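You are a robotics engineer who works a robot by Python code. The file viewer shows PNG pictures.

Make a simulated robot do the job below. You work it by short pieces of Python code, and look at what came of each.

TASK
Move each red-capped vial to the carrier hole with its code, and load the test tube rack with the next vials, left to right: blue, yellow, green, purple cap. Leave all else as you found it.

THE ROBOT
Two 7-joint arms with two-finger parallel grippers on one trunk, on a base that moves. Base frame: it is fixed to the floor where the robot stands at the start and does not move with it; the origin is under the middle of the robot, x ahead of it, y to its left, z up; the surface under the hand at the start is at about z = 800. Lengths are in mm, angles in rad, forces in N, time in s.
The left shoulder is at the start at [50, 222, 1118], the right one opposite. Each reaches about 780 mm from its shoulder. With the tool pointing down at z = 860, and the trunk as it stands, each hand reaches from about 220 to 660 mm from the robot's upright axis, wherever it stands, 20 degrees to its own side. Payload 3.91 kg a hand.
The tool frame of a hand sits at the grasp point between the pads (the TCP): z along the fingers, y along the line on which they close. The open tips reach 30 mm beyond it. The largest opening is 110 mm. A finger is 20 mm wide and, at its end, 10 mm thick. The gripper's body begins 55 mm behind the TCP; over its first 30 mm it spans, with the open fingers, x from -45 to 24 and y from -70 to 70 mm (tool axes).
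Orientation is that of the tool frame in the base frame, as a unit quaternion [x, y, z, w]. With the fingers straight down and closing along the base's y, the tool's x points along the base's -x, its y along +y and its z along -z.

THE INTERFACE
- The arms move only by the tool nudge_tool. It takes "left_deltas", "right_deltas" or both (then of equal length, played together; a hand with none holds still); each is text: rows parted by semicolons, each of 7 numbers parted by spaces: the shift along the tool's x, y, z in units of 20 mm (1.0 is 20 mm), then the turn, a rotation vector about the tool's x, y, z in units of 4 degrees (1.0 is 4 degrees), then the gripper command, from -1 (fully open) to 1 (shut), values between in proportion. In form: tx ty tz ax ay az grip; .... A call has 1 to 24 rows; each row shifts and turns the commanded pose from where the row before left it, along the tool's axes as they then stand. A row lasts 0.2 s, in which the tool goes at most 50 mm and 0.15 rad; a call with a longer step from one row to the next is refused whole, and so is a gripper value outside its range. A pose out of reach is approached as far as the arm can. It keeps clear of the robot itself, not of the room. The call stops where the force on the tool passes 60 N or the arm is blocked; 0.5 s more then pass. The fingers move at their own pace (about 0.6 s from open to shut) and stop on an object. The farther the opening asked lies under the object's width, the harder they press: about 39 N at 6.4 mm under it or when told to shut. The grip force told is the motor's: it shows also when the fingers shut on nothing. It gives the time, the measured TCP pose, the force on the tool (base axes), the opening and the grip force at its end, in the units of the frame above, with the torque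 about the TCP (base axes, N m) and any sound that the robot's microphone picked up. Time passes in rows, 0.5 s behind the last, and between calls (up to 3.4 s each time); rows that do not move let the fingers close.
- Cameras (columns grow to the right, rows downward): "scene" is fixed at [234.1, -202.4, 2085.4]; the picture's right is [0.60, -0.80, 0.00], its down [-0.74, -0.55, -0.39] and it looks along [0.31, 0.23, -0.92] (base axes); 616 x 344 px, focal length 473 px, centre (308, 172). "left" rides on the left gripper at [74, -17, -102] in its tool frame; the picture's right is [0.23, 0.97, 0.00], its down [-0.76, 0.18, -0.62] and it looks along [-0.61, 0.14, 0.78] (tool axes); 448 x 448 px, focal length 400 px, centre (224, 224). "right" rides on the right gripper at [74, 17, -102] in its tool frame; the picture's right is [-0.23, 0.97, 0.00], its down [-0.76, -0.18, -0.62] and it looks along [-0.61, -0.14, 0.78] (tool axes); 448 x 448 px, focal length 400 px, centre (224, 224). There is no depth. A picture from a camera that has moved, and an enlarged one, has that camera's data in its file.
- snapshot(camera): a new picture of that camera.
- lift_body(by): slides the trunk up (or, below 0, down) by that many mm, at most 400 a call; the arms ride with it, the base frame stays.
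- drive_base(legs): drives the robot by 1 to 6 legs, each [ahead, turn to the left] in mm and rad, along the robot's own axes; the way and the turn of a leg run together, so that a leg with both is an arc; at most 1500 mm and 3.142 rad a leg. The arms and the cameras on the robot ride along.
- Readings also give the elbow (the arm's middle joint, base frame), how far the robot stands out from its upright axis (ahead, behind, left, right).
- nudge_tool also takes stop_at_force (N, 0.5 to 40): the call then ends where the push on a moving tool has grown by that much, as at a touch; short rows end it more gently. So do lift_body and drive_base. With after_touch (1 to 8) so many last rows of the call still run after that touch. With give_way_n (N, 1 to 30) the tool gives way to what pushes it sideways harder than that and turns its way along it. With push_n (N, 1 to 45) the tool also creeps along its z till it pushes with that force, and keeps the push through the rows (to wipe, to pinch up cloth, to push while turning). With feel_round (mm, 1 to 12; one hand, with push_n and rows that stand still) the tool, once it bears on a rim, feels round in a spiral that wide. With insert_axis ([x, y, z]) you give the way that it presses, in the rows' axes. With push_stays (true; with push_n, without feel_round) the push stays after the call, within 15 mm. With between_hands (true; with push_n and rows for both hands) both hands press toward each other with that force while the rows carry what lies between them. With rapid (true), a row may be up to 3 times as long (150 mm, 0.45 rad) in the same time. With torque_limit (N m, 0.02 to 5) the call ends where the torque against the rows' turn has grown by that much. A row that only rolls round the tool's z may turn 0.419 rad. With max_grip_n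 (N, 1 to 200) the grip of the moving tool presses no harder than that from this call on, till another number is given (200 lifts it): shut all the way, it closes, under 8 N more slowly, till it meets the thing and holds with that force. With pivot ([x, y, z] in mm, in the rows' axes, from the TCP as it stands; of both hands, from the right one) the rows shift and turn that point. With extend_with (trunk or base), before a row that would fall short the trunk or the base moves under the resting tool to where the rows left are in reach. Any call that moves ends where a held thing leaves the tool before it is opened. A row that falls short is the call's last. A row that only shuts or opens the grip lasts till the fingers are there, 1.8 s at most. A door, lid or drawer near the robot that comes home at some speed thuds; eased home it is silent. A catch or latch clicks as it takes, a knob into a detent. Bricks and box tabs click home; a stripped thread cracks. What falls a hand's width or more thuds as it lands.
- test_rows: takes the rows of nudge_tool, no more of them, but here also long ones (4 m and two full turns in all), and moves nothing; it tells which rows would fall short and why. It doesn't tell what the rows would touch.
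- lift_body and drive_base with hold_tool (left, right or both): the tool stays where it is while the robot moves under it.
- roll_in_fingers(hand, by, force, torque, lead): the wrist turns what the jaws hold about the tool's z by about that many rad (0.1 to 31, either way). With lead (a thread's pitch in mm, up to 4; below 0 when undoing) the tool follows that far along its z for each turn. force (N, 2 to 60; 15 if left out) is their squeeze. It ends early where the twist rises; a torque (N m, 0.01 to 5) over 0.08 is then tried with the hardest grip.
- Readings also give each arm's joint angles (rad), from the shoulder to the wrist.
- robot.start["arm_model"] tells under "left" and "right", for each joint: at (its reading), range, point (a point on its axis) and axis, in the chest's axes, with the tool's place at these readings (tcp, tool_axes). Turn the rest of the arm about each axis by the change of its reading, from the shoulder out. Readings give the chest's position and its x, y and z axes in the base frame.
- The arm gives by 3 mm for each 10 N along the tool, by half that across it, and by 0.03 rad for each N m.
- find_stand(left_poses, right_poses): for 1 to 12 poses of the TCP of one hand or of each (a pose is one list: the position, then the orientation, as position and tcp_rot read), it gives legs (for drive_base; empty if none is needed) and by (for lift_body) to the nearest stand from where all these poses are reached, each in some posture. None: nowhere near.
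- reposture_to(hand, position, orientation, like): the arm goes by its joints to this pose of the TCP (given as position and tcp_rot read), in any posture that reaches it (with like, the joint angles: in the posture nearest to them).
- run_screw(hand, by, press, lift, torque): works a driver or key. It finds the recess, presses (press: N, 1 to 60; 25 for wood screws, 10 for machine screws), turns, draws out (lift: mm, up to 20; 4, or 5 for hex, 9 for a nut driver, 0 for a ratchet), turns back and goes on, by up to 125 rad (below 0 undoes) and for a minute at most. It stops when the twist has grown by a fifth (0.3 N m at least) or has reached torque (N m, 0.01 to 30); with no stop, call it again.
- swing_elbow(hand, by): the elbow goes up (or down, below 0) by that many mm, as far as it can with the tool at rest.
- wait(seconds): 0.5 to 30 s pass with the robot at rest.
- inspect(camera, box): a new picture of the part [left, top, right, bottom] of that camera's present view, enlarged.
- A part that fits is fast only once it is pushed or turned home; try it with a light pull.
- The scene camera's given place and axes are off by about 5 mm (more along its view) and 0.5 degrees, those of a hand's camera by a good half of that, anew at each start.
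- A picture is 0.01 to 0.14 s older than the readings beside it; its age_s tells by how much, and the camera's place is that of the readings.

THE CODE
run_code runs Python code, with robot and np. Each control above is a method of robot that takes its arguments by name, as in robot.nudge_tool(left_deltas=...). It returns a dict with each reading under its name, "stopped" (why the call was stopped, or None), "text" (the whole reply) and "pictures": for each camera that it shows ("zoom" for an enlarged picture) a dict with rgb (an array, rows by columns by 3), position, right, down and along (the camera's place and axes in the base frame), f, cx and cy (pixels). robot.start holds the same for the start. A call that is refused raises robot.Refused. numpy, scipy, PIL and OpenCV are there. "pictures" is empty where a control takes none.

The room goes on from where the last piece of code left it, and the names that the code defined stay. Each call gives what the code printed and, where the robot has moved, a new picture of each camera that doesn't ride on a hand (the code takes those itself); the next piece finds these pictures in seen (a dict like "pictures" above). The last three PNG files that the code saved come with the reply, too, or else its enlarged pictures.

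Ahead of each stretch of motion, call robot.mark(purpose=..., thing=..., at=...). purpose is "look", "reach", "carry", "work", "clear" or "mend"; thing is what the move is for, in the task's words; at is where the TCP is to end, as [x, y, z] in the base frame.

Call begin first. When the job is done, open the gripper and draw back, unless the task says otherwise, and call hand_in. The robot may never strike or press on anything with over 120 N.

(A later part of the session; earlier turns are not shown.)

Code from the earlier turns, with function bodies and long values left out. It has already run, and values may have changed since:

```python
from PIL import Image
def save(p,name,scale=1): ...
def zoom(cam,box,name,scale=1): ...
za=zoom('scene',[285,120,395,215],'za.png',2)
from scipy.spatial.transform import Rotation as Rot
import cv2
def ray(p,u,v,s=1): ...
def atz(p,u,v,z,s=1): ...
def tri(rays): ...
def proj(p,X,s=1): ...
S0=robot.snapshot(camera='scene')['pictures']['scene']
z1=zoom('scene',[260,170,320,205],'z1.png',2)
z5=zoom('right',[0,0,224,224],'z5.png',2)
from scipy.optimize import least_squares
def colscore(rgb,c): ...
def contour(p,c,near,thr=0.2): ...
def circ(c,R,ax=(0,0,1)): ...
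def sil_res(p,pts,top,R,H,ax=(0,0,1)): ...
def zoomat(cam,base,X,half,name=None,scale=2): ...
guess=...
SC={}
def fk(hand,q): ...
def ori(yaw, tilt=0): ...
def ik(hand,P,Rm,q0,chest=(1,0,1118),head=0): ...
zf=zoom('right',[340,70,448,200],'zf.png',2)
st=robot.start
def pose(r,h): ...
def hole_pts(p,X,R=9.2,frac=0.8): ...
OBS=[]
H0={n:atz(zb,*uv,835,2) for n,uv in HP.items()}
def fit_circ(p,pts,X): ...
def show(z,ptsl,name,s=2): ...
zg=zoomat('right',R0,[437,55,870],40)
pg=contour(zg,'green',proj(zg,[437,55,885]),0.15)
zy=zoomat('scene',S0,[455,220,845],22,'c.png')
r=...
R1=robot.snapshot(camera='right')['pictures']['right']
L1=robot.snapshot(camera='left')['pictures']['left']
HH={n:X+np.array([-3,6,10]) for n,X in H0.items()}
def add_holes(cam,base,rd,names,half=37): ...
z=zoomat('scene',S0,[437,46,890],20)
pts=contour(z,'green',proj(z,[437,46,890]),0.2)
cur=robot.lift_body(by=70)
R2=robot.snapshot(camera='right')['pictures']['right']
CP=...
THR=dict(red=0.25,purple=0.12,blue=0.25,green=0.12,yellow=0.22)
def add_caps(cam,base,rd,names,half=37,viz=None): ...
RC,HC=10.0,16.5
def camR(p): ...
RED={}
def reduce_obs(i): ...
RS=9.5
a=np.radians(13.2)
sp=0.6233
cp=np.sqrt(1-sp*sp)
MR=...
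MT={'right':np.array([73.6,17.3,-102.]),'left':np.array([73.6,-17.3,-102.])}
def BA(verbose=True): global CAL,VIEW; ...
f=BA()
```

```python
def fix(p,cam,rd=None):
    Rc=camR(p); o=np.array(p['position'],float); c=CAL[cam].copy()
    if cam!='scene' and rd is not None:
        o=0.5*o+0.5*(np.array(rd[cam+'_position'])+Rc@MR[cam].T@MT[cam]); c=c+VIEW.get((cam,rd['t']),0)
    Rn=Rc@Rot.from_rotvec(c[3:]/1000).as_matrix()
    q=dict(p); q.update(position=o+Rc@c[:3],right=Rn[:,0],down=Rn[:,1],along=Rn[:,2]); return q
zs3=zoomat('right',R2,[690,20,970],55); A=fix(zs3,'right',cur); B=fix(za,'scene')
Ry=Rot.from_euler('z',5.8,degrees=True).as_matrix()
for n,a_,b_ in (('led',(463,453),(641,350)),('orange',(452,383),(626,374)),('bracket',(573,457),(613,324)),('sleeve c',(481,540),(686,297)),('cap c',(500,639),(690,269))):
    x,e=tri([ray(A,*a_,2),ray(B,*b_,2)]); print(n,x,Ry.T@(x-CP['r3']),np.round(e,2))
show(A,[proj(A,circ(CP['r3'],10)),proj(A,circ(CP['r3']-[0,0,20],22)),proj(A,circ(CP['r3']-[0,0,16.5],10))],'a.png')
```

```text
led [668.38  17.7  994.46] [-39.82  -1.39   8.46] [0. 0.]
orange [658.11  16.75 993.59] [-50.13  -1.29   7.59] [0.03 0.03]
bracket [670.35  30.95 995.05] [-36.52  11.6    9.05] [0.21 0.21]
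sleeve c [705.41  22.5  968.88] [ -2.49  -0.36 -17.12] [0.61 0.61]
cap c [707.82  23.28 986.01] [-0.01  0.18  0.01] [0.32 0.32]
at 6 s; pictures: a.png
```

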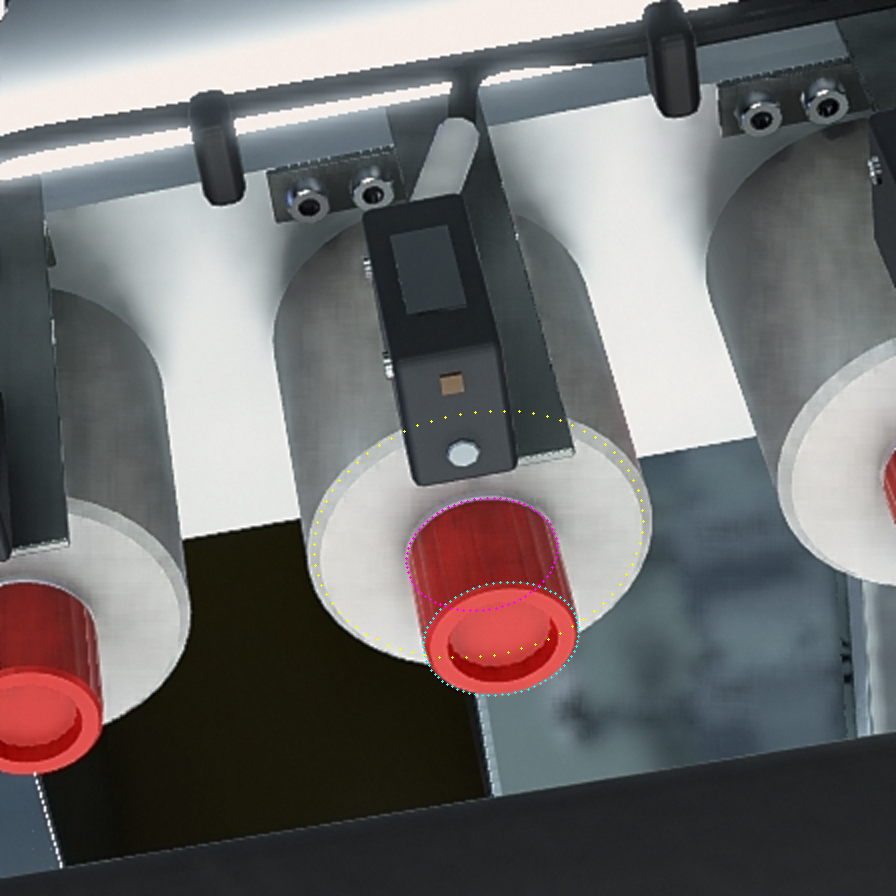

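```python
from scipy.ndimage import gaussian_filter1d
GRIP={'left':-1.0,'right':-1.0}
def gcmd(w): return float(np.clip(1-2*w/110,-1,1))
def plan(hand,wps,R1=None,w=None,speed=170,blend=18,rot_span=(0,1),grip_span=(0,0.8),nmin=2,start=None):
    P0,R0_=start if start is not None else pose(cur,hand)
    R1=R0_ if R1 is None else R1
    W=np.array([P0]+[np.array(p,float) for p in wps]); s=np.r_[0,np.cumsum(np.linalg.norm(np.diff(W,axis=0),axis=1))]+np.arange(len(W))*1e-6
    u=np.linspace(0,s[-1],400); C=np.stack([np.interp(u,s,W[:,k]) for k in range(3)],1)
    if len(W)>2:
        E=np.vstack([2*C[0]-C[:0:-1],C,2*C[-1]-C[-2::-1]]); C=gaussian_filter1d(E,blend/(u[1]-u[0]),axis=0)[399:799]
    rv=Rot.from_matrix(R1@R0_.T).as_rotvec()
    n=int(min(24,max(nmin,np.ceil(s[-1]/(speed*0.2)*1.3),np.ceil(np.linalg.norm(rv)/(rot_span[1]-rot_span[0])/0.13*1.35))))
    t=np.arange(1,n+1)/n; e=0.35*t+0.65*(3*t*t-2*t**3)
    g0=GRIP[hand]; g1=g0 if w is None else gcmd(w); rows=[]; Pp,Rp=P0,R0_; path=[]
    for x in e:
        P=np.array([np.interp(x*s[-1],u,C[:,k]) for k in range(3)])
        Rn=Rot.from_rotvec(rv*np.clip((x-rot_span[0])/(rot_span[1]-rot_span[0]),0,1)).as_matrix()@R0_
        g=g0+(g1-g0)*np.clip((x-grip_span[0])/(grip_span[1]-grip_span[0]),0,1)
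        rows.append(np.r_[Rp.T@(P-Pp)/20,np.degrees(Rot.from_matrix(Rp.T@Rn).as_rotvec())/4,g]); Pp,Rp=P,Rn; path.append((P,Rn))
    return rows,path
def txt(rows): return '; '.join(' '.join('%.4f'%v for v in r) for r in rows)
LOG=[]
def brief(r,h='right'):
    print('t',r['t'],'P',r[h+'_position'],'q',r[h+'_tcp_rot'],'F',r[h+'_wrist_force'],'gap',r[h+'_finger_gap'],'gf',r[h+'_grasp_force'],'j',r[h+'_joint angles'],'el',r[h+'_elbow'],'chest',r['chest position'],'STOP',r['stopped'])
    for l in r['text'].split('\n'):
        if not l.startswith(('t:','left_','right_','trunk','robot x','stands','chest','stops so')): print('  >',l)
def play(hand,rows,**kw):
    global cur
    cur=robot.nudge_tool(**{hand+'_deltas':txt(rows)},**kw); GRIP[hand]=float(rows[-1][6]); LOG.append(cur); brief(cur,hand); return cur
def go(hand,wps,R1=None,w=None,opts={},**kw):
    rows,_=plan(hand,wps,R1,w,**kw); r=play(hand,rows,**opts)
    P,Rm=pose(r,hand); print('  err',P-np.array(wps[-1]), '' if R1 is None else np.degrees(Rot.from_matrix(Rm@R1.T).as_rotvec())); return r
def tcp_for(top,Rm,depth=12.5,a=2.5): return np.array(top,float)-[0,0,depth]-Rm@np.array([a,0,30.])
Rg=ori(22,15); T=tcp_for(CP['r4'],Rg); pre=T+[0,0,42]
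rows,path=plan('right',[pre+[-40,0,60],pre],Rg,34,blend=30)
print(robot.test_rows(right_deltas=txt(rows))['text'])
for n,tl in (('r1',28),('r2',20),('r3',15)):
    Rx=ori(22,tl); Tx=tcp_for(CP[n],Rx); rw,_=plan('right',[Tx+[0,0,125],Tx],Rx,34); print(n,robot.test_rows(right_deltas=txt(rw))['text'])
robot.mark(purpose='reach',thing='red-capped vial in holder 4',at=T.tolist())
play('right',rows); print(pre)
Rn=robot.snapshot(camera='right')['pictures']['right']; save(Rn,'a.png',2)
```

```text
every row is in reach
r1 every row is in reach
r2 every row is in reach
r3 every row is in reach
t 8.6 P [708.0, -37.7, 1046.0] q [-0.192, 0.973, 0.024, 0.128] F [-0.3, 0.3, -1.0] gap 35.0 gf 0.0 j [1.653, 0.284, -1.574, 0.977, -1.621, 1.393, -2.73] el [450.2, -244.7, 1209.8] chest [81.3, 4.0, 1187.0] STOP None
  > right joints allow a turn about the tool's z of: [5.76, -0.175]
[ 709.28  -41.32 1045.13]
at 9 s; pictures: scene, a.png
```

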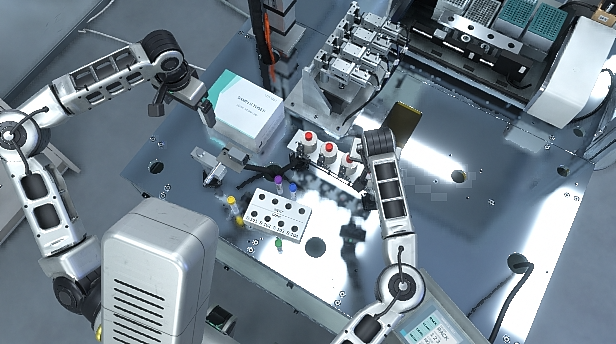

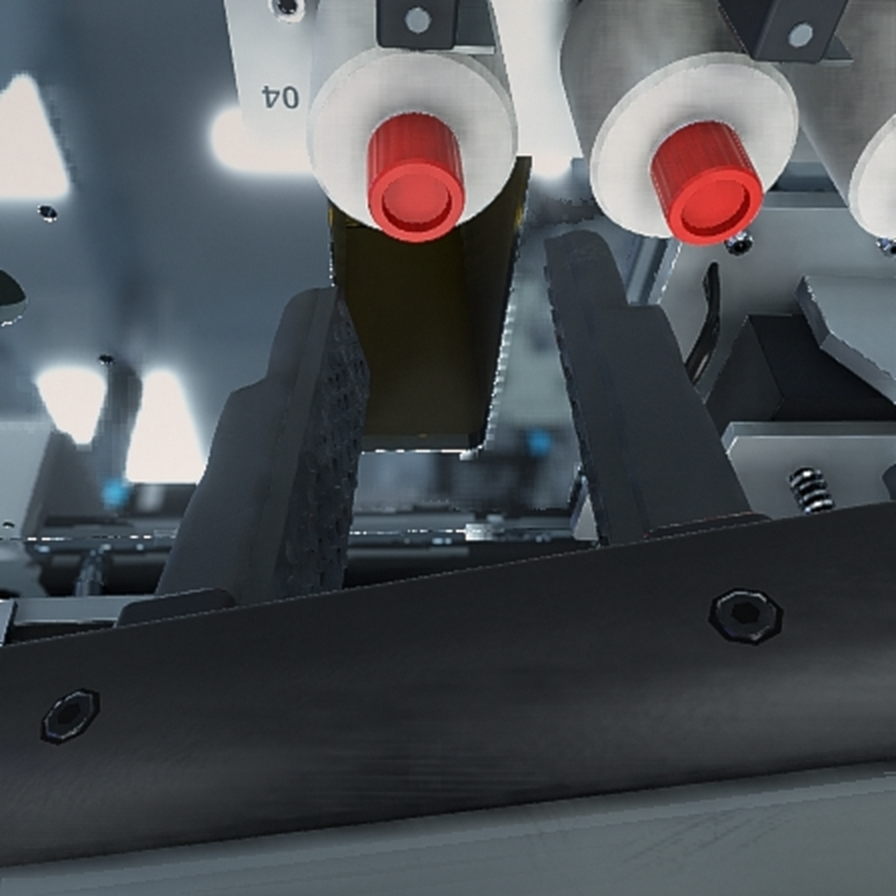

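```python
r=robot.snapshot(camera='right'); print(r['text']); Rn=r['pictures']['right']
P,Rm=pose(cur,'right'); print(Rm.T@(Rn['position']-P))
add_caps('right',Rn,cur,['r3','r4'])
THR['green']=0.1; add_caps('scene',S0,cur,['green'],20)
z=zoomat('scene',S0,H0['S4'],25); OBS.append(('scene',z,cur,'hole','S4',hole_pts(z,H0['S4'])))
f=BA(); print(VIEW)
zf1=zoom('right',[125,130,200,205],'a.png',2); zf2=zoom('right',[255,100,330,175],'b.png',2)
```

```text
taken
[  72.23   16.64 -101.94]
right r3 [706.22  22.95  10.07  16.58] 0.04 True
right r4 [713.03 -40.2   10.12  16.83] 0.064 True
scene green [437.04  44.48   9.69  17.19] 0.314 False
cost 6.4 184
{'scene': array([ 0.05, -2.29, -2.82,  0.38, -4.42, -1.16]), 'right': array([-0.51, -0.42,  5.9 ,  1.54, -0.33,  2.42]), 'left': array([-0.38,  0.15,  0.36, -0.21, -0.43, -0.02])}
sd right [1.41 1.52 2.12 2.24 2.17 2.19] carrier [468.78 165.22 841.63   0.28  54.03] [1.7  1.5  1.93 0.   0.07 2.56 1.97  nan]
{'S1': [468.8, 165.2, 841.6], 'S2': [479.8, 126.8, 841.6], 'S3': [490.9, 88.3, 841.6], 'S4': [501.9, 49.9, 841.6], 'yellow': [451.6, 224.5, 896.9], 'purple': [574.8, 160.6, 896.9], 'blue': [580.6, 114.7, 896.9], 'green': [436.0, 50.4, 896.9], 'r1': [696.2, 147.2, 983.9], 'r2': [702.6, 84.8, 983.9], 'r3': [708.8, 22.5, 983.9], 'r4': [715.2, -39.9, 983.9]}
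{('left', 0.0): array([-0.02,  0.01,  0.  , -0.02, -0.04, -0.  ]), ('right', 0.0): array([-0.03,  0.03,  0.02, -0.09, -0.06, -0.07]), ('right', 4.5): array([-0.11, -0.01, -0.11,  0.06,  0.07, -0.26]), ('right', 5.9): array([ 0.06, -0.24,  0.14,  0.32, -0.06,  0.42]), ('right', 8.6): array([ 0.05,  0.19,  0.02, -0.17,  0.03,  0.1 ])}
at 9 s; pictures: a.png, b.png
```

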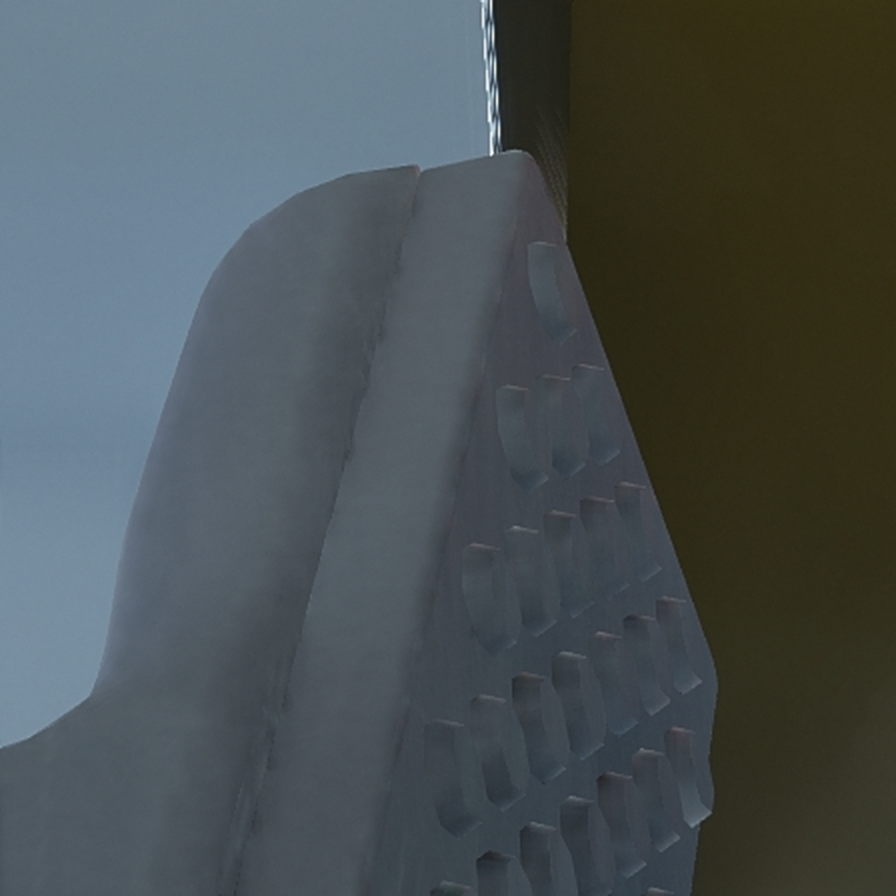

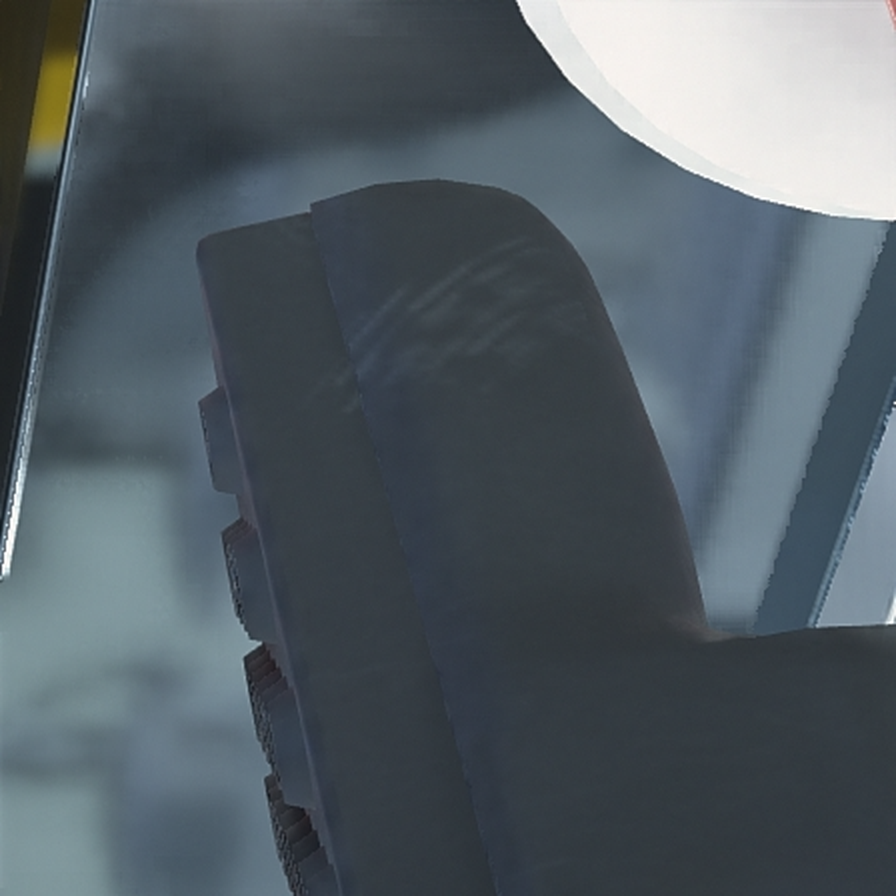

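```python
def toolcam(p,cam='right'):
    c=CAL[cam]; Rn=MR[cam]@Rot.from_rotvec(c[3:]/1000).as_matrix(); q=dict(p)
    q.update(position=MT[cam]+MR[cam]@c[:3],right=Rn[:,0],down=Rn[:,1],along=Rn[:,2]); return q
def sh(r,dy): return r[0]-np.array([0,dy,0]),r[1]
print('seam +',tri([ray(toolcam(zf2),311,203,2),sh(ray(toolcam(zf),531,150,2),37.5)]))
print('seam -',tri([ray(toolcam(zf1),419,165,2),sh(ray(toolcam(z5),254,660,2),-37.5)]))
print('corner +',tri([ray(toolcam(zf2),196,240,2),sh(ray(toolcam(zf),455,175,2),37.5)]))
print('corner -',tri([ray(toolcam(zf1),531,149,2),sh(ray(toolcam(z5),289,656,2),-37.5)]))
print('far corner -',tri([ray(toolcam(zf1),719,680,2),sh(ray(toolcam(z5),377,822,2),-37.5)]))
```

```text
seam + (array([11.27, 22.12, 32.09]), [0.010926657596949049, 0.010926657596961223])
seam - (array([ 11.19, -21.21,  32.19]), [0.019814723837227516, 0.019814723837220855])
corner + (array([10.68, 18.77, 32.55]), [0.01749017217608698, 0.017490172176087313])
corner - (array([ 10.97, -17.75,  31.98]), [0.020142173639130685, 0.02014217363913548])
far corner - (array([ -8.  , -17.61,  31.45]), [0.03129145149563651, 0.03129145149563433])
at 9 s; pictures: none, as the robot has not moved
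```

```python
c=CAL['right']; Rn_=MR['right']@Rot.from_rotvec(c[3:]/1000).as_matrix(); on_=MT['right']+MR['right']@c[:3]
FING=Rn_.T@(np.array([1.5,0.48,31.9])-on_)   # fingertip centre in the camera's frame
import inspect as _i
def BA(verbose=True):
    global CAL,VIEW
    views=sorted({(o[0],o[2]['t']) for o in OBS if o[0]!='scene'})
    caps=list(CP); sl=sorted({o[4] for o in OBS if o[3]=='sleeve'})
    def unpack(x):
        cal={c:x[6*i:6*i+6] for i,c in enumerate(('scene','right','left'))}
        cx,cy,cz,yaw,dr=x[18:23]; e1=np.array([np.cos(yaw),np.sin(yaw),0]); e2=np.array([np.sin(yaw),-np.cos(yaw),0])
        pts={}
        for k in range(4):
            pts['S%d'%(k+1)]=np.array([cx,cy,cz])+40*k*e2; pts['N%d'%(k+1)]=pts['S%d'%(k+1)]+dr*e1
        j=26
        for n in caps: pts[n]=np.array([x[j],x[j+1],x[24] if n[0]=='r' else x[23]]); j+=2
        for n in sl: pts[n]=np.array([x[j],x[j+1],x[25]]); j+=2
        vn={v:x[j+6*i:j+6*i+6] for i,v in enumerate(views)}
        return cal,pts,vn
    pre=[]
    for i,(cam,z,rd,kind,n,_) in enumerate(OBS):
        Rc=camR(z); o=np.array(z['position'],float)
        if cam!='scene': o=0.5*o+0.5*(np.array(rd[cam+'_position'])+Rc@MR[cam].T@MT[cam])
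        pre.append((cam,(cam,rd['t']),Rc,o,n,reduce_obs(i),kind))
    def res(x):
        cal,pts,vn=unpack(x); out=[]; rots={}
        for cam,key,Rc,o,n,m,kind in pre:
            c=cal[cam]+(vn[key] if cam!='scene' else 0)
            if key not in rots: rots[key]=Rot.from_rotvec(c[3:]/1000).as_matrix()
            q=rots[key].T@(Rc.T@(pts[n]-o)-c[:3]); D=np.linalg.norm(m); Dq=np.linalg.norm(q)
            s=0.08 if kind=='hole' else 0.2
            out+=list((q/Dq-m/D)*D/s)+[(Dq-D)/(D*(0.01 if kind=='hole' else 0.02))]
        out+=list(cal['scene']/[4,4,8,6,6,6])+list(cal['right']/[2,2,4,3.5,3.5,3.5])+list(cal['left']/[2,2,4,3.5,3.5,3.5])
        c=cal['right']; out+=list((MT['right']+MR['right']@(c[:3]+Rot.from_rotvec(c[3:]/1000).as_matrix()@FING)-[0,0,30])/[0.7,0.3,0.7])
        out+=[(x[24]-x[25]-18.5)/5]
        for v in views: out+=list(vn[v]/[.45,.45,.45,1,1,1])
        return np.array(out)
    x0=np.r_[np.zeros(18),HH['S1'],0.28,54,CP['blue'][2],CP['r1'][2],CP['r1'][2]-20,np.concatenate([CP[n][:2] for n in caps]),np.concatenate([HH[n][:2] for n in sl]+[[]]),np.zeros(6*len(views))]
    f=least_squares(res,x0,loss='soft_l1',f_scale=2,x_scale='jac')
    CAL,pts,VIEW=unpack(f.x); sd=np.sqrt(np.abs(np.diag(np.linalg.pinv(f.jac.T@f.jac))))
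    for n in pts: (CP if n in CP else HH)[n]=pts[n]
    print('cost',round(f.cost,1),len(f.fun))
    if verbose:
        print(CAL); print('sd right',sd[6:12],sd[18:26])
        print({n:np.round(v,1).tolist() for n,v in pts.items() if n[0]!='N'})
    return f
f=BA()
def best_pose(p,rd,cam='right'):
    q=fix(p,cam,rd); t=toolcam(p,cam); Rt=camR(q)@camR(t).T
    return q['position']-Rt@t['position'],Rt
Pb,Rb=best_pose(Rn,cur); print(Pb,cur['right_position'],np.degrees(Rot.from_matrix(Rb@Rg.T).as_rotvec()))
T=tcp_for(CP['r4'],Rg); print(T)
go('right',[[T[0],T[1],T[2]+22],T],Rg,start=(Pb,Rb),speed=55,blend=6)
Rn=robot.snapshot(camera='right')['pictures']['right']; save(Rn,'a.png',2)
print(best_pose(Rn,cur)[0]-T)
```

```text
cost 7.5 188
{'scene': array([ 0.61, -2.8 , -4.03,  0.92, -4.25, -1.97]), 'right': array([-0.73,  1.57,  5.4 ,  1.6 ,  0.01,  1.74]), 'left': array([-0.69,  1.13, -0.16, -1.22, -0.85, -0.82])}
sd right [0.41 0.71 0.67 2.01 1.82 2.06] [0.86 0.65 0.86 0.   0.07 1.79 0.9  5.08]
{'S1': [469.8, 164.8, 843.2], 'S2': [480.8, 126.4, 843.2], 'S3': [491.9, 88.0, 843.2], 'S4': [503.0, 49.5, 843.2], 'yellow': [452.5, 224.0, 898.6], 'purple': [575.7, 160.3, 898.6], 'blue': [581.5, 114.4, 898.6], 'green': [437.0, 50.0, 898.6], 'r1': [697.1, 146.9, 985.7], 'r2': [703.5, 84.6, 985.7], 'r3': [709.7, 22.3, 985.7], 'r4': [716.2, -40.1, 985.7]}
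[ 708.93  -37.68 1046.29] [708.0, -37.7, 1046.0] [-0.12 -0.01  0.34]
[ 711.23  -42.1  1002.81]
t 10.2 P [710.9, -45.0, 1000.0] q [-0.188, 0.973, 0.025, 0.13] F [0.3, 0.4, 0.5] gap 35.0 gf 0.1 j [1.581, 0.311, -1.6, 1.005, -1.658, 1.314, -2.712] el [450.6, -254.9, 1191.8] chest [81.4, 3.9, 1187.0] STOP None
  > right joints allow a turn about the tool's z of: [5.76, -0.175]
  err [-0.33 -2.9  -2.81] [ 0.07 -0.21 -0.13]
[ 0.21 -3.02 -2.37]
at 10 s; pictures: scene, a.png
```

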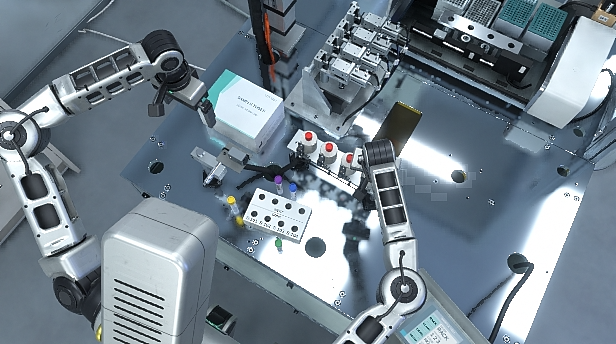

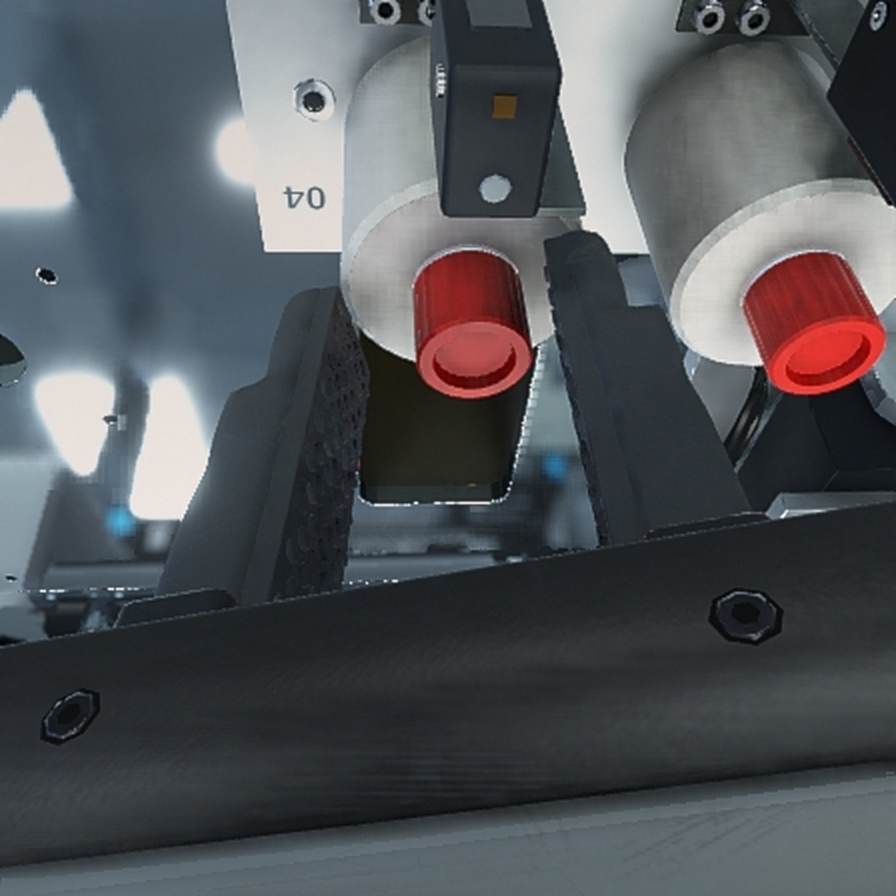

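```python
Rn=robot.snapshot(camera='right')['pictures']['right']
add_caps('right',Rn,cur,['r3','r4']); f=BA()
CMD={'right':(pre+T-Pb, Rg@Rb.T@Rg)}
Pb,Rb=best_pose(Rn,cur); print('best',Pb,'cmd',CMD['right'][0]); T=tcp_for(CP['r4'],Rg); print('T',T,'cap in tool',Rb.T@(CP['r4']-Pb))
def play(hand,rows,**kw):
    global cur
    cur=robot.nudge_tool(**{hand+'_deltas':txt(rows)},**kw); GRIP[hand]=float(rows[-1][6]); LOG.append(cur); brief(cur,hand)
    P,Rm=CMD.get(hand) or pose(LOG[-2],hand)
    for r in rows: P=P+Rm@(np.array(r[:3])*20); Rm=Rm@Rot.from_rotvec(np.radians(np.array(r[3:6])*4)).as_matrix()
    CMD[hand]=pose(cur,hand) if cur['stopped'] else (P,Rm)
    print('  meas-cmd',pose(cur,hand)[0]-P,np.degrees(Rot.from_matrix(pose(cur,hand)[1]@Rm.T).as_rotvec()))
    return cur
tgt=CMD['right'][0]+(T-Pb)
rows,_=plan('right',[tgt],Rg,27,start=CMD['right'],nmin=2)
play('right',rows)
Rn=robot.snapshot(camera='right')['pictures']['right']; save(Rn,'a.png',2)
add_caps('right',Rn,cur,['r3','r4']); f=BA(False)
Pb,Rb=best_pose(Rn,cur); print('best',Pb,'cmd',CMD['right'][0],'cap in tool',Rb.T@(CP['r4']-Pb))
```

```text
right r3 [707.3   23.79  10.1   16.83] 0.095 True
right r4 [714.19 -39.42   9.93  17.4 ] 0.208 True
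cost 9.1 202
{'scene': array([ 0.96, -3.68, -4.18,  0.35, -4.6 , -2.18]), 'right': array([-0.77,  1.65,  5.43,  1.65,  0.48,  1.6 ]), 'left': array([-0.61,  1.15, -0.22, -1.23, -0.72, -0.94])}
sd right [0.39 0.7  0.67 1.76 1.65 2.04] [0.79 0.62 0.85 0.   0.07 1.77 0.82 5.07]
{'S1': [469.7, 165.0, 843.2], 'S2': [480.8, 126.5, 843.2], 'S3': [491.9, 88.1, 843.2], 'S4': [503.0, 49.7, 843.2], 'yellow': [452.5, 224.3, 898.3], 'purple': [575.8, 160.6, 898.3], 'blue': [581.6, 114.6, 898.3], 'green': [437.2, 50.2, 898.3], 'r1': [697.4, 147.3, 985.2], 'r2': [703.8, 84.9, 985.2], 'r3': [710.1, 22.5, 985.2], 'r4': [716.5, -39.8, 985.2]}
best [ 711.28  -45.26 1000.76] cmd [ 711.58  -45.73 1001.65]
T [ 711.59  -41.84 1002.37] cap in tool [-2.63  3.09 16.78]
t 11.1 P [711.1, -41.9, 1005.1] q [-0.188, 0.973, 0.025, 0.13] F [-0.2, -0.1, 0.0] gap 26.8 gf 0.1 j [1.585, 0.298, -1.599, 0.995, -1.656, 1.319, -2.71] el [446.7, -250.2, 1193.5] chest [81.5, 3.9, 1187.0] STOP None
  > right joints allow a turn about the tool's z of: [5.76, -0.175]
  meas-cmd [-0.79  0.42  1.85] [ 0.07 -0.21 -0.13]
right r3 [709.16  25.24  10.27  17.17] 0.084 True
right r4 [716.24 -39.16  10.17  17.6 ] 0.257 False
cost 11.8 212
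best [ 710.97  -41.71 1004.04] cmd [ 711.89  -42.32 1003.25] cap in tool [-1.04 -0.35 19.39]
at 11 s; pictures: scene, a.png
```

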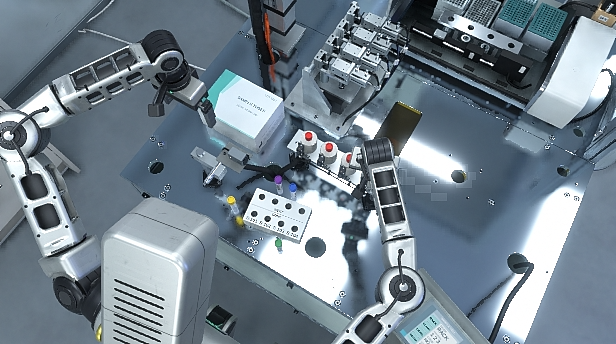

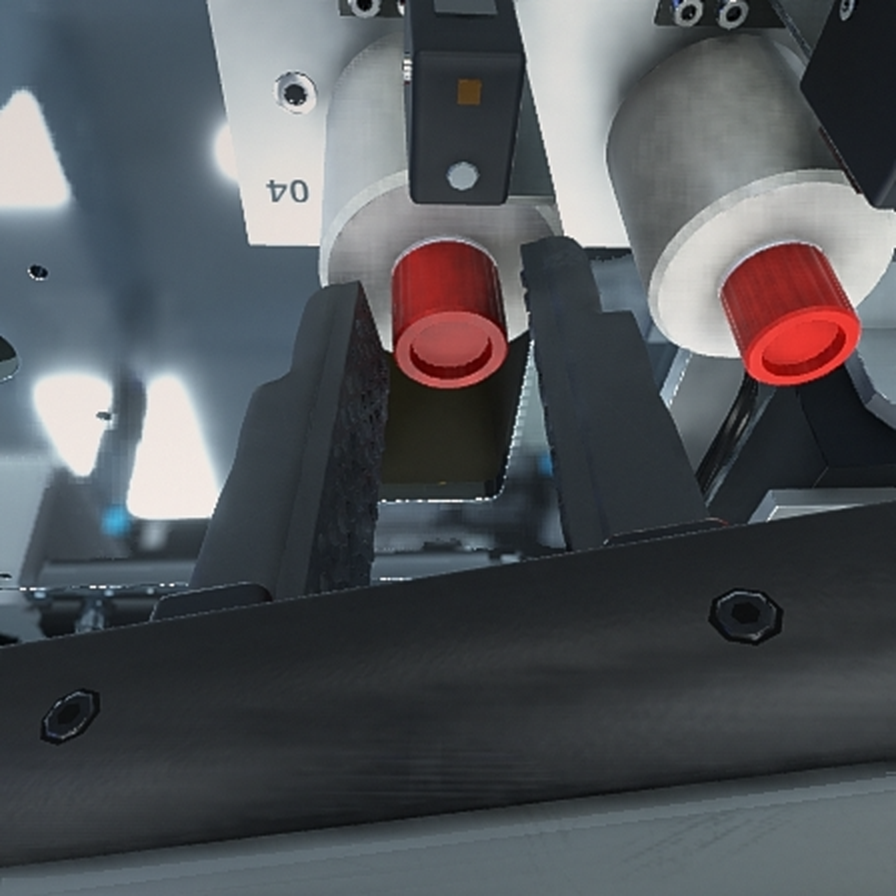

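```python
def hold(hand,w,n=1): return [np.r_[np.zeros(6),gcmd(w)] for _ in range(n)]
def mv(hand,wps,R1=None,w=None,opts={},**kw):
    rows,_=plan(hand,wps,R1,w,start=CMD[hand],**kw); return play(hand,rows,**opts)
def snap(cam='right',name='a.png'):
    p=robot.snapshot(camera=cam)['pictures'][cam]
    if name: save(p,name,2)
    return p
play('right',hold('right',0),max_grip_n=25)
if 15<cur['right_finger_gap']<22:
    P0=CMD['right'][0]
    robot.mark(purpose='carry',thing='red-capped vial from holder 4',at=(P0+[0,0,125]).tolist())
    mv('right',[P0+[0,0,125]],speed=70)
    Rn=snap()
    zoomat('right',Rn,CP['r4']+[0,0,125-55],90,'b.png')
```

```text
t 12.0 P [711.5, -42.3, 1005.3] q [-0.191, 0.973, 0.024, 0.129] F [0.2, -0.8, -0.2] gap 18.8 gf 23.8 j [1.585, 0.298, -1.597, 0.993, -1.656, 1.319, -2.719] el [446.7, -250.2, 1193.5] chest [81.5, 4.0, 1187.0] STOP None
  > right joints allow a turn about the tool's z of: [5.76, -0.175]
  meas-cmd [-0.39  0.02  2.05] [-0.11 -0.13  0.19]
t 14.8 P [711.8, -38.9, 1129.3] q [-0.191, 0.973, 0.024, 0.129] F [0.2, 0.6, 0.1] gap 18.8 gf 23.0 j [1.787, 0.234, -1.522, 0.855, -1.567, 1.536, -2.8] el [444.2, -233.8, 1251.4] chest [81.4, 4.0, 1187.0] STOP None
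  > right joints allow a turn about the tool's z of: [5.76, -0.175]
  meas-cmd [-0.09  3.42  1.05] [-0.11 -0.13  0.19]
at 15 s; pictures: scene, a.png, b.png
```

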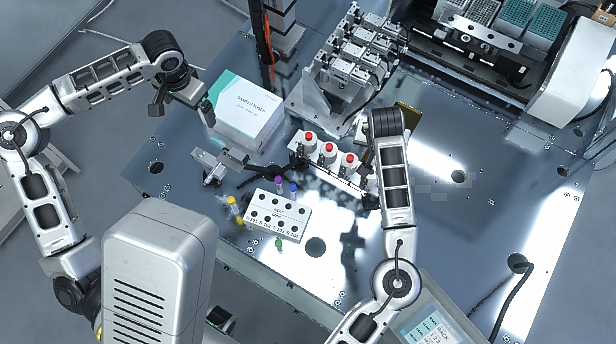

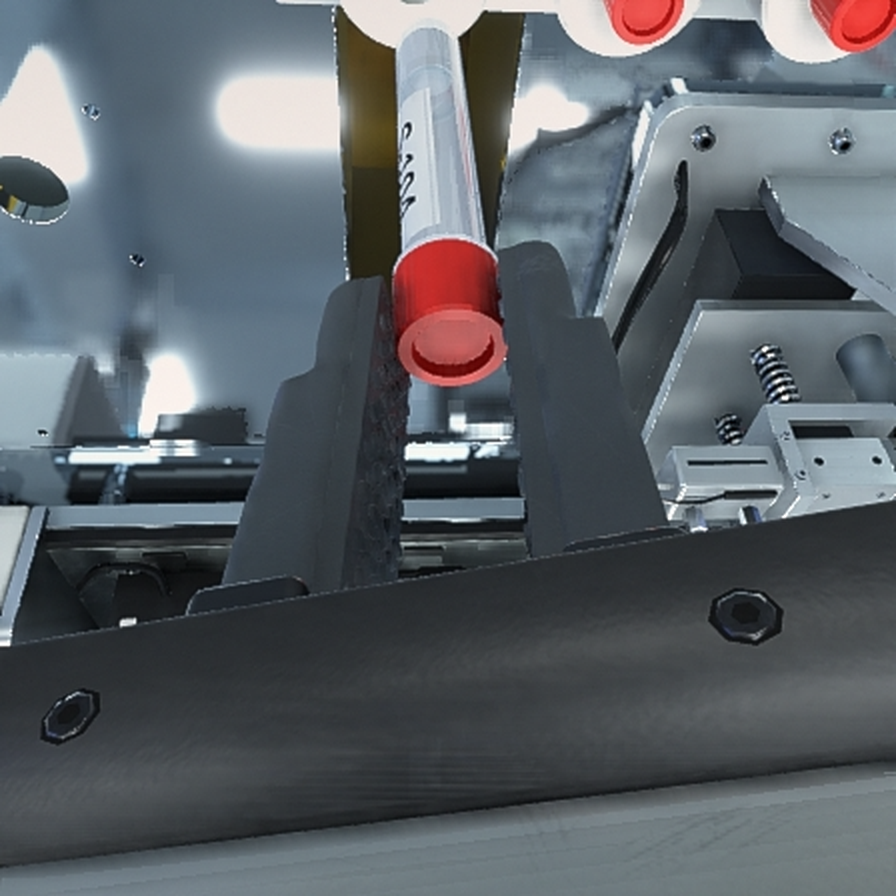

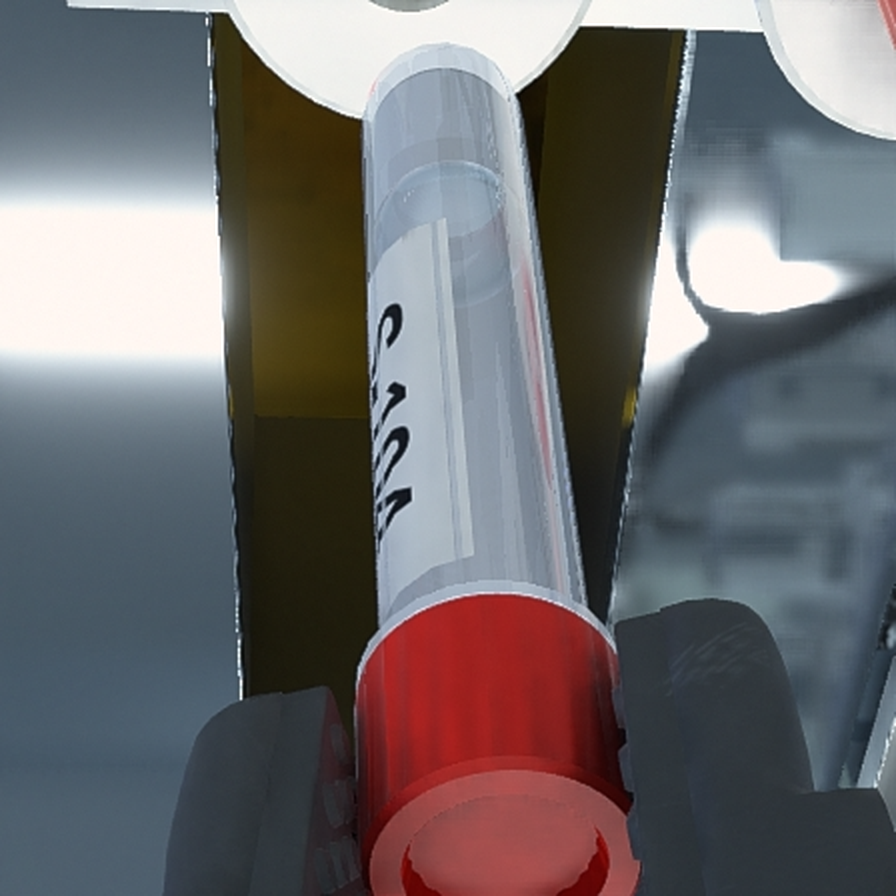

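```python
RC,HC=10.1,17.0; RED.clear()
def unwrap(p,top,ax,name,R=8.3,h0=14,h1=80):
    ax=np.array(ax,float); ax/=np.linalg.norm(ax); v=p['position']-top; e1=v-(v@ax)*ax; e1/=np.linalg.norm(e1); e2=np.cross(ax,e1)
    th=np.radians(np.linspace(-88,88,360)); h=np.linspace(h1,h0,900)
    X=top-h[None,:,None]*ax+R*(np.cos(th)[:,None,None]*e1+np.sin(th)[:,None,None]*e2)
    uv=proj(p,X)-0.5; im=cv2.remap(np.ascontiguousarray(p['rgb']).astype(np.uint8),uv[...,0].astype(np.float32),uv[...,1].astype(np.float32),cv2.INTER_CUBIC)
    Image.fromarray(im).save(name); return im
zv=zoom('right',[120,0,320,200],'c.png',2); tv=toolcam(zv)
top0=Rb.T@(CP['r4']-Pb); top0[1]=0; ax0=Rb.T@np.array([0,0,1.])
unwrap(tv,top0,ax0,'a.png')
show(tv,[proj(tv,circ(top0,10,ax0)),proj(tv,circ(top0-17*ax0,10,ax0)),proj(tv,circ(top0-97*ax0,8.2,ax0)),proj(tv,circ(top0-57*ax0,8.2,ax0))],'b.png',3)
zt=zoom('right',[180,0,255,75],'c.png',2)
```

```text
at 15 s; pictures: a.png, b.png, c.png
```

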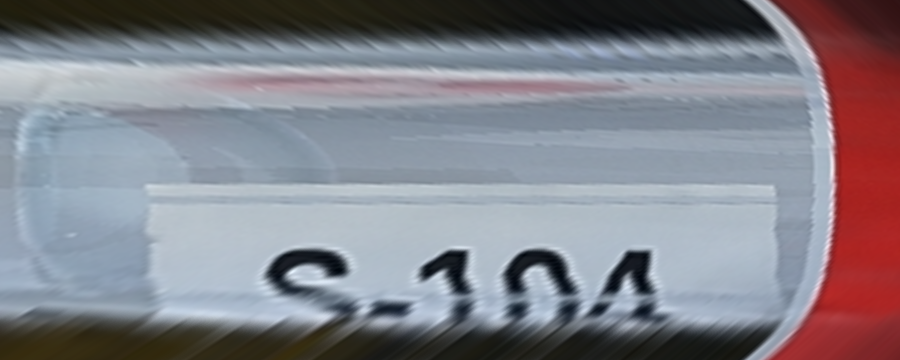

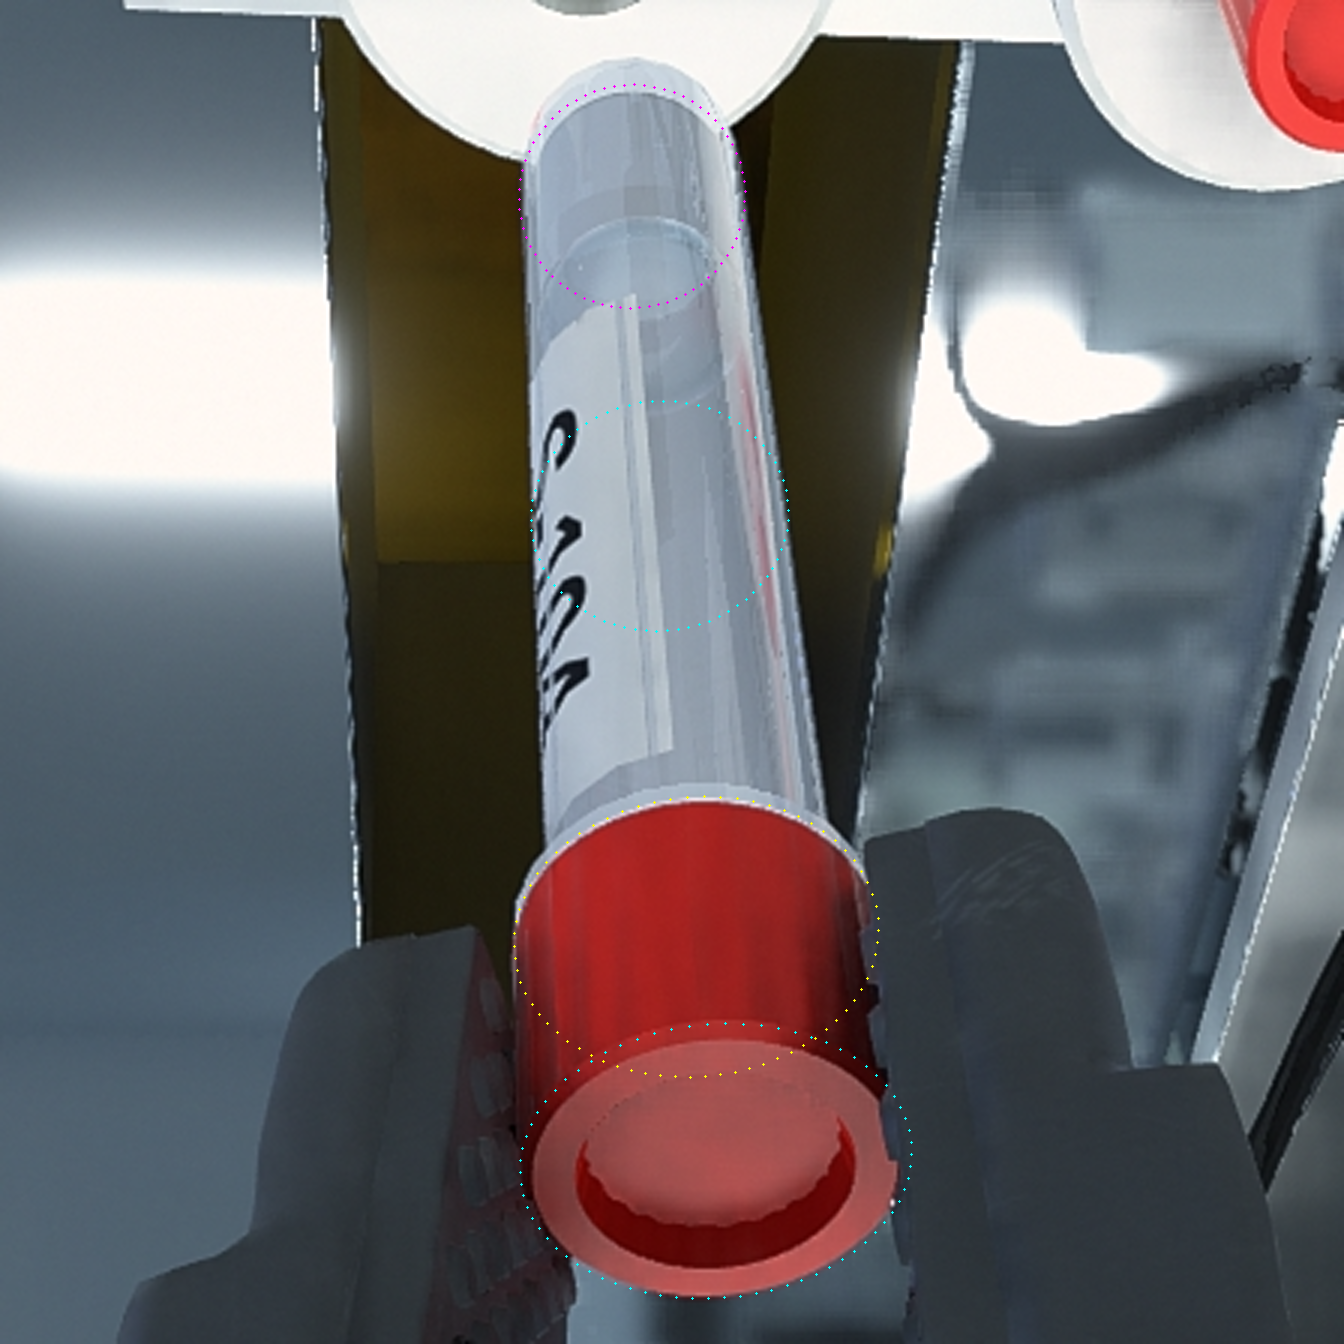

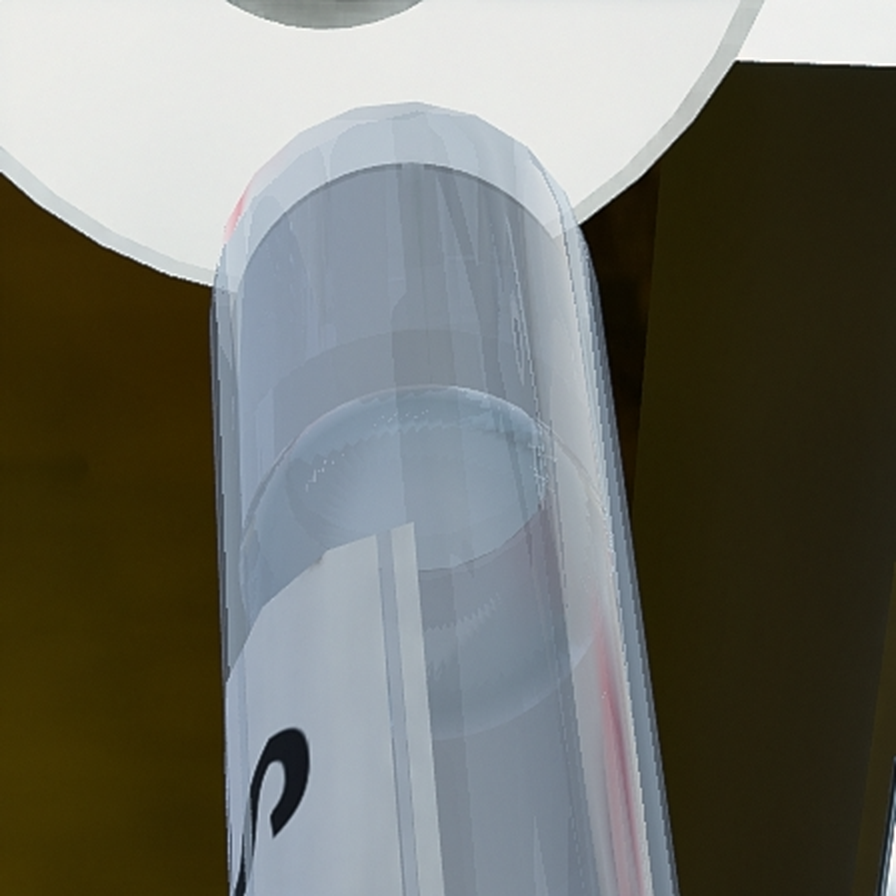

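```python
f=BA()
def fit_len(p,pts,top):
    f=least_squares(lambda x:sil_res(p,np.array(pts)/2,top,x[1],x[0]),[100,8.2]); return f.x,np.std(f.fun)
print('green',fit_len(fix(zg,'right',st),[(77,180),(85,125),(110,82),(150,58),(180,54),(210,66),(300,122),(160,302),(100,250)],CP['green']))
print('yellow',fit_len(fix(zy,'scene'),[(622,470),(640,485),(660,489),(685,480),(701,455),(699,430),(592,400),(675,365)],CP['yellow']))
print('purple',fit_len(fix(z1,'scene'),[(375,440),(395,475),(428,485),(462,472),(479,440),(469,365)],CP['purple']))
bp=[(209,330),(219,250),(247,182),(295,135),(355,108),(415,102),(475,116),(530,150),(572,205),(595,265),(636,520),(218,560)]
print('held',fit_len(toolcam(zt),bp,top0) if 0 else least_squares(lambda x:sil_res(toolcam(zt),np.array(bp)/2,top0+[0,x[2],0],x[1],x[0],ax0),[100,8.2,0]).x)
```

```text
cost 17.8 212
{'scene': array([ 0.51, -3.93, -4.77,  0.46, -4.2 , -2.78]), 'right': array([-0.85,  1.45,  5.34,  0.36,  1.  ,  1.39]), 'left': array([-0.6 ,  1.32, -0.22, -1.42, -0.63, -1.26])}
sd right [0.39 0.7  0.67 1.74 1.62 2.04] [0.78 0.61 0.84 0.   0.07 1.77 0.82 5.07]
{'S1': [470.0, 165.0, 843.4], 'S2': [481.1, 126.6, 843.4], 'S3': [492.2, 88.1, 843.4], 'S4': [503.3, 49.7, 843.4], 'yellow': [452.8, 224.7, 897.7], 'purple': [576.3, 161.0, 897.7], 'blue': [582.2, 115.0, 897.7], 'green': [437.7, 50.5, 897.7], 'r1': [697.8, 147.6, 985.4], 'r2': [704.2, 85.2, 985.4], 'r3': [710.6, 22.8, 985.4], 'r4': [717.1, -39.7, 985.4]}
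green (array([98.73,  7.98]), np.float64(2.3388274899752908))
yellow (array([101.45,   7.94]), np.float64(0.925410320651619))
purple (array([102.92,   7.83]), np.float64(1.0439715750240783))
held [101.22   8.07   0.05]
at 15 s; pictures: none, as the robot has not moved
```

```python
LV=101.2
bot=top0-LV*ax0
def over(hole,Rm,h): return np.array(hole)+[0,0,h]-Rm@bot
Rcur=CMD['right'][1]
T=over(HH['S4'],Rb,8); P0=CMD['right'][0]
robot.mark(purpose='carry',thing='red-capped vial S-104',at=over(HH['S4'],Rb,-38).tolist())
mv('right',[[630,-8,P0[2]],T+[0,0,60],T],blend=22,speed=150)
Rn=snap()
zt=zoom('right',[165,0,275,110],'b.png',2)
add_holes('right',Rn,cur,['N4','N3','N2'],45)
```

```text
t 18.1 P [496.4, 48.8, 969.9] q [-0.191, 0.973, 0.024, 0.129] F [0.4, 0.5, 0.2] gap 18.8 gf 22.7 j [1.6, 0.314, -1.716, 1.848, -1.836, 1.356, -1.85] el [448.2, -255.3, 1195.4] chest [80.3, 2.7, 1188.3] STOP None
  > right joints allow a turn about the tool's z of: [5.236, -1.047]
  meas-cmd [-1.27  1.31 -1.17] [-0.11 -0.13  0.19]
right N4 [534.78  96.81  35.33] 20.52
right N3 [540.5  102.95   9.58] 0.4
right N2 [529.15 141.58   9.53] 0.41
at 18 s; pictures: scene, a.png, b.png
```

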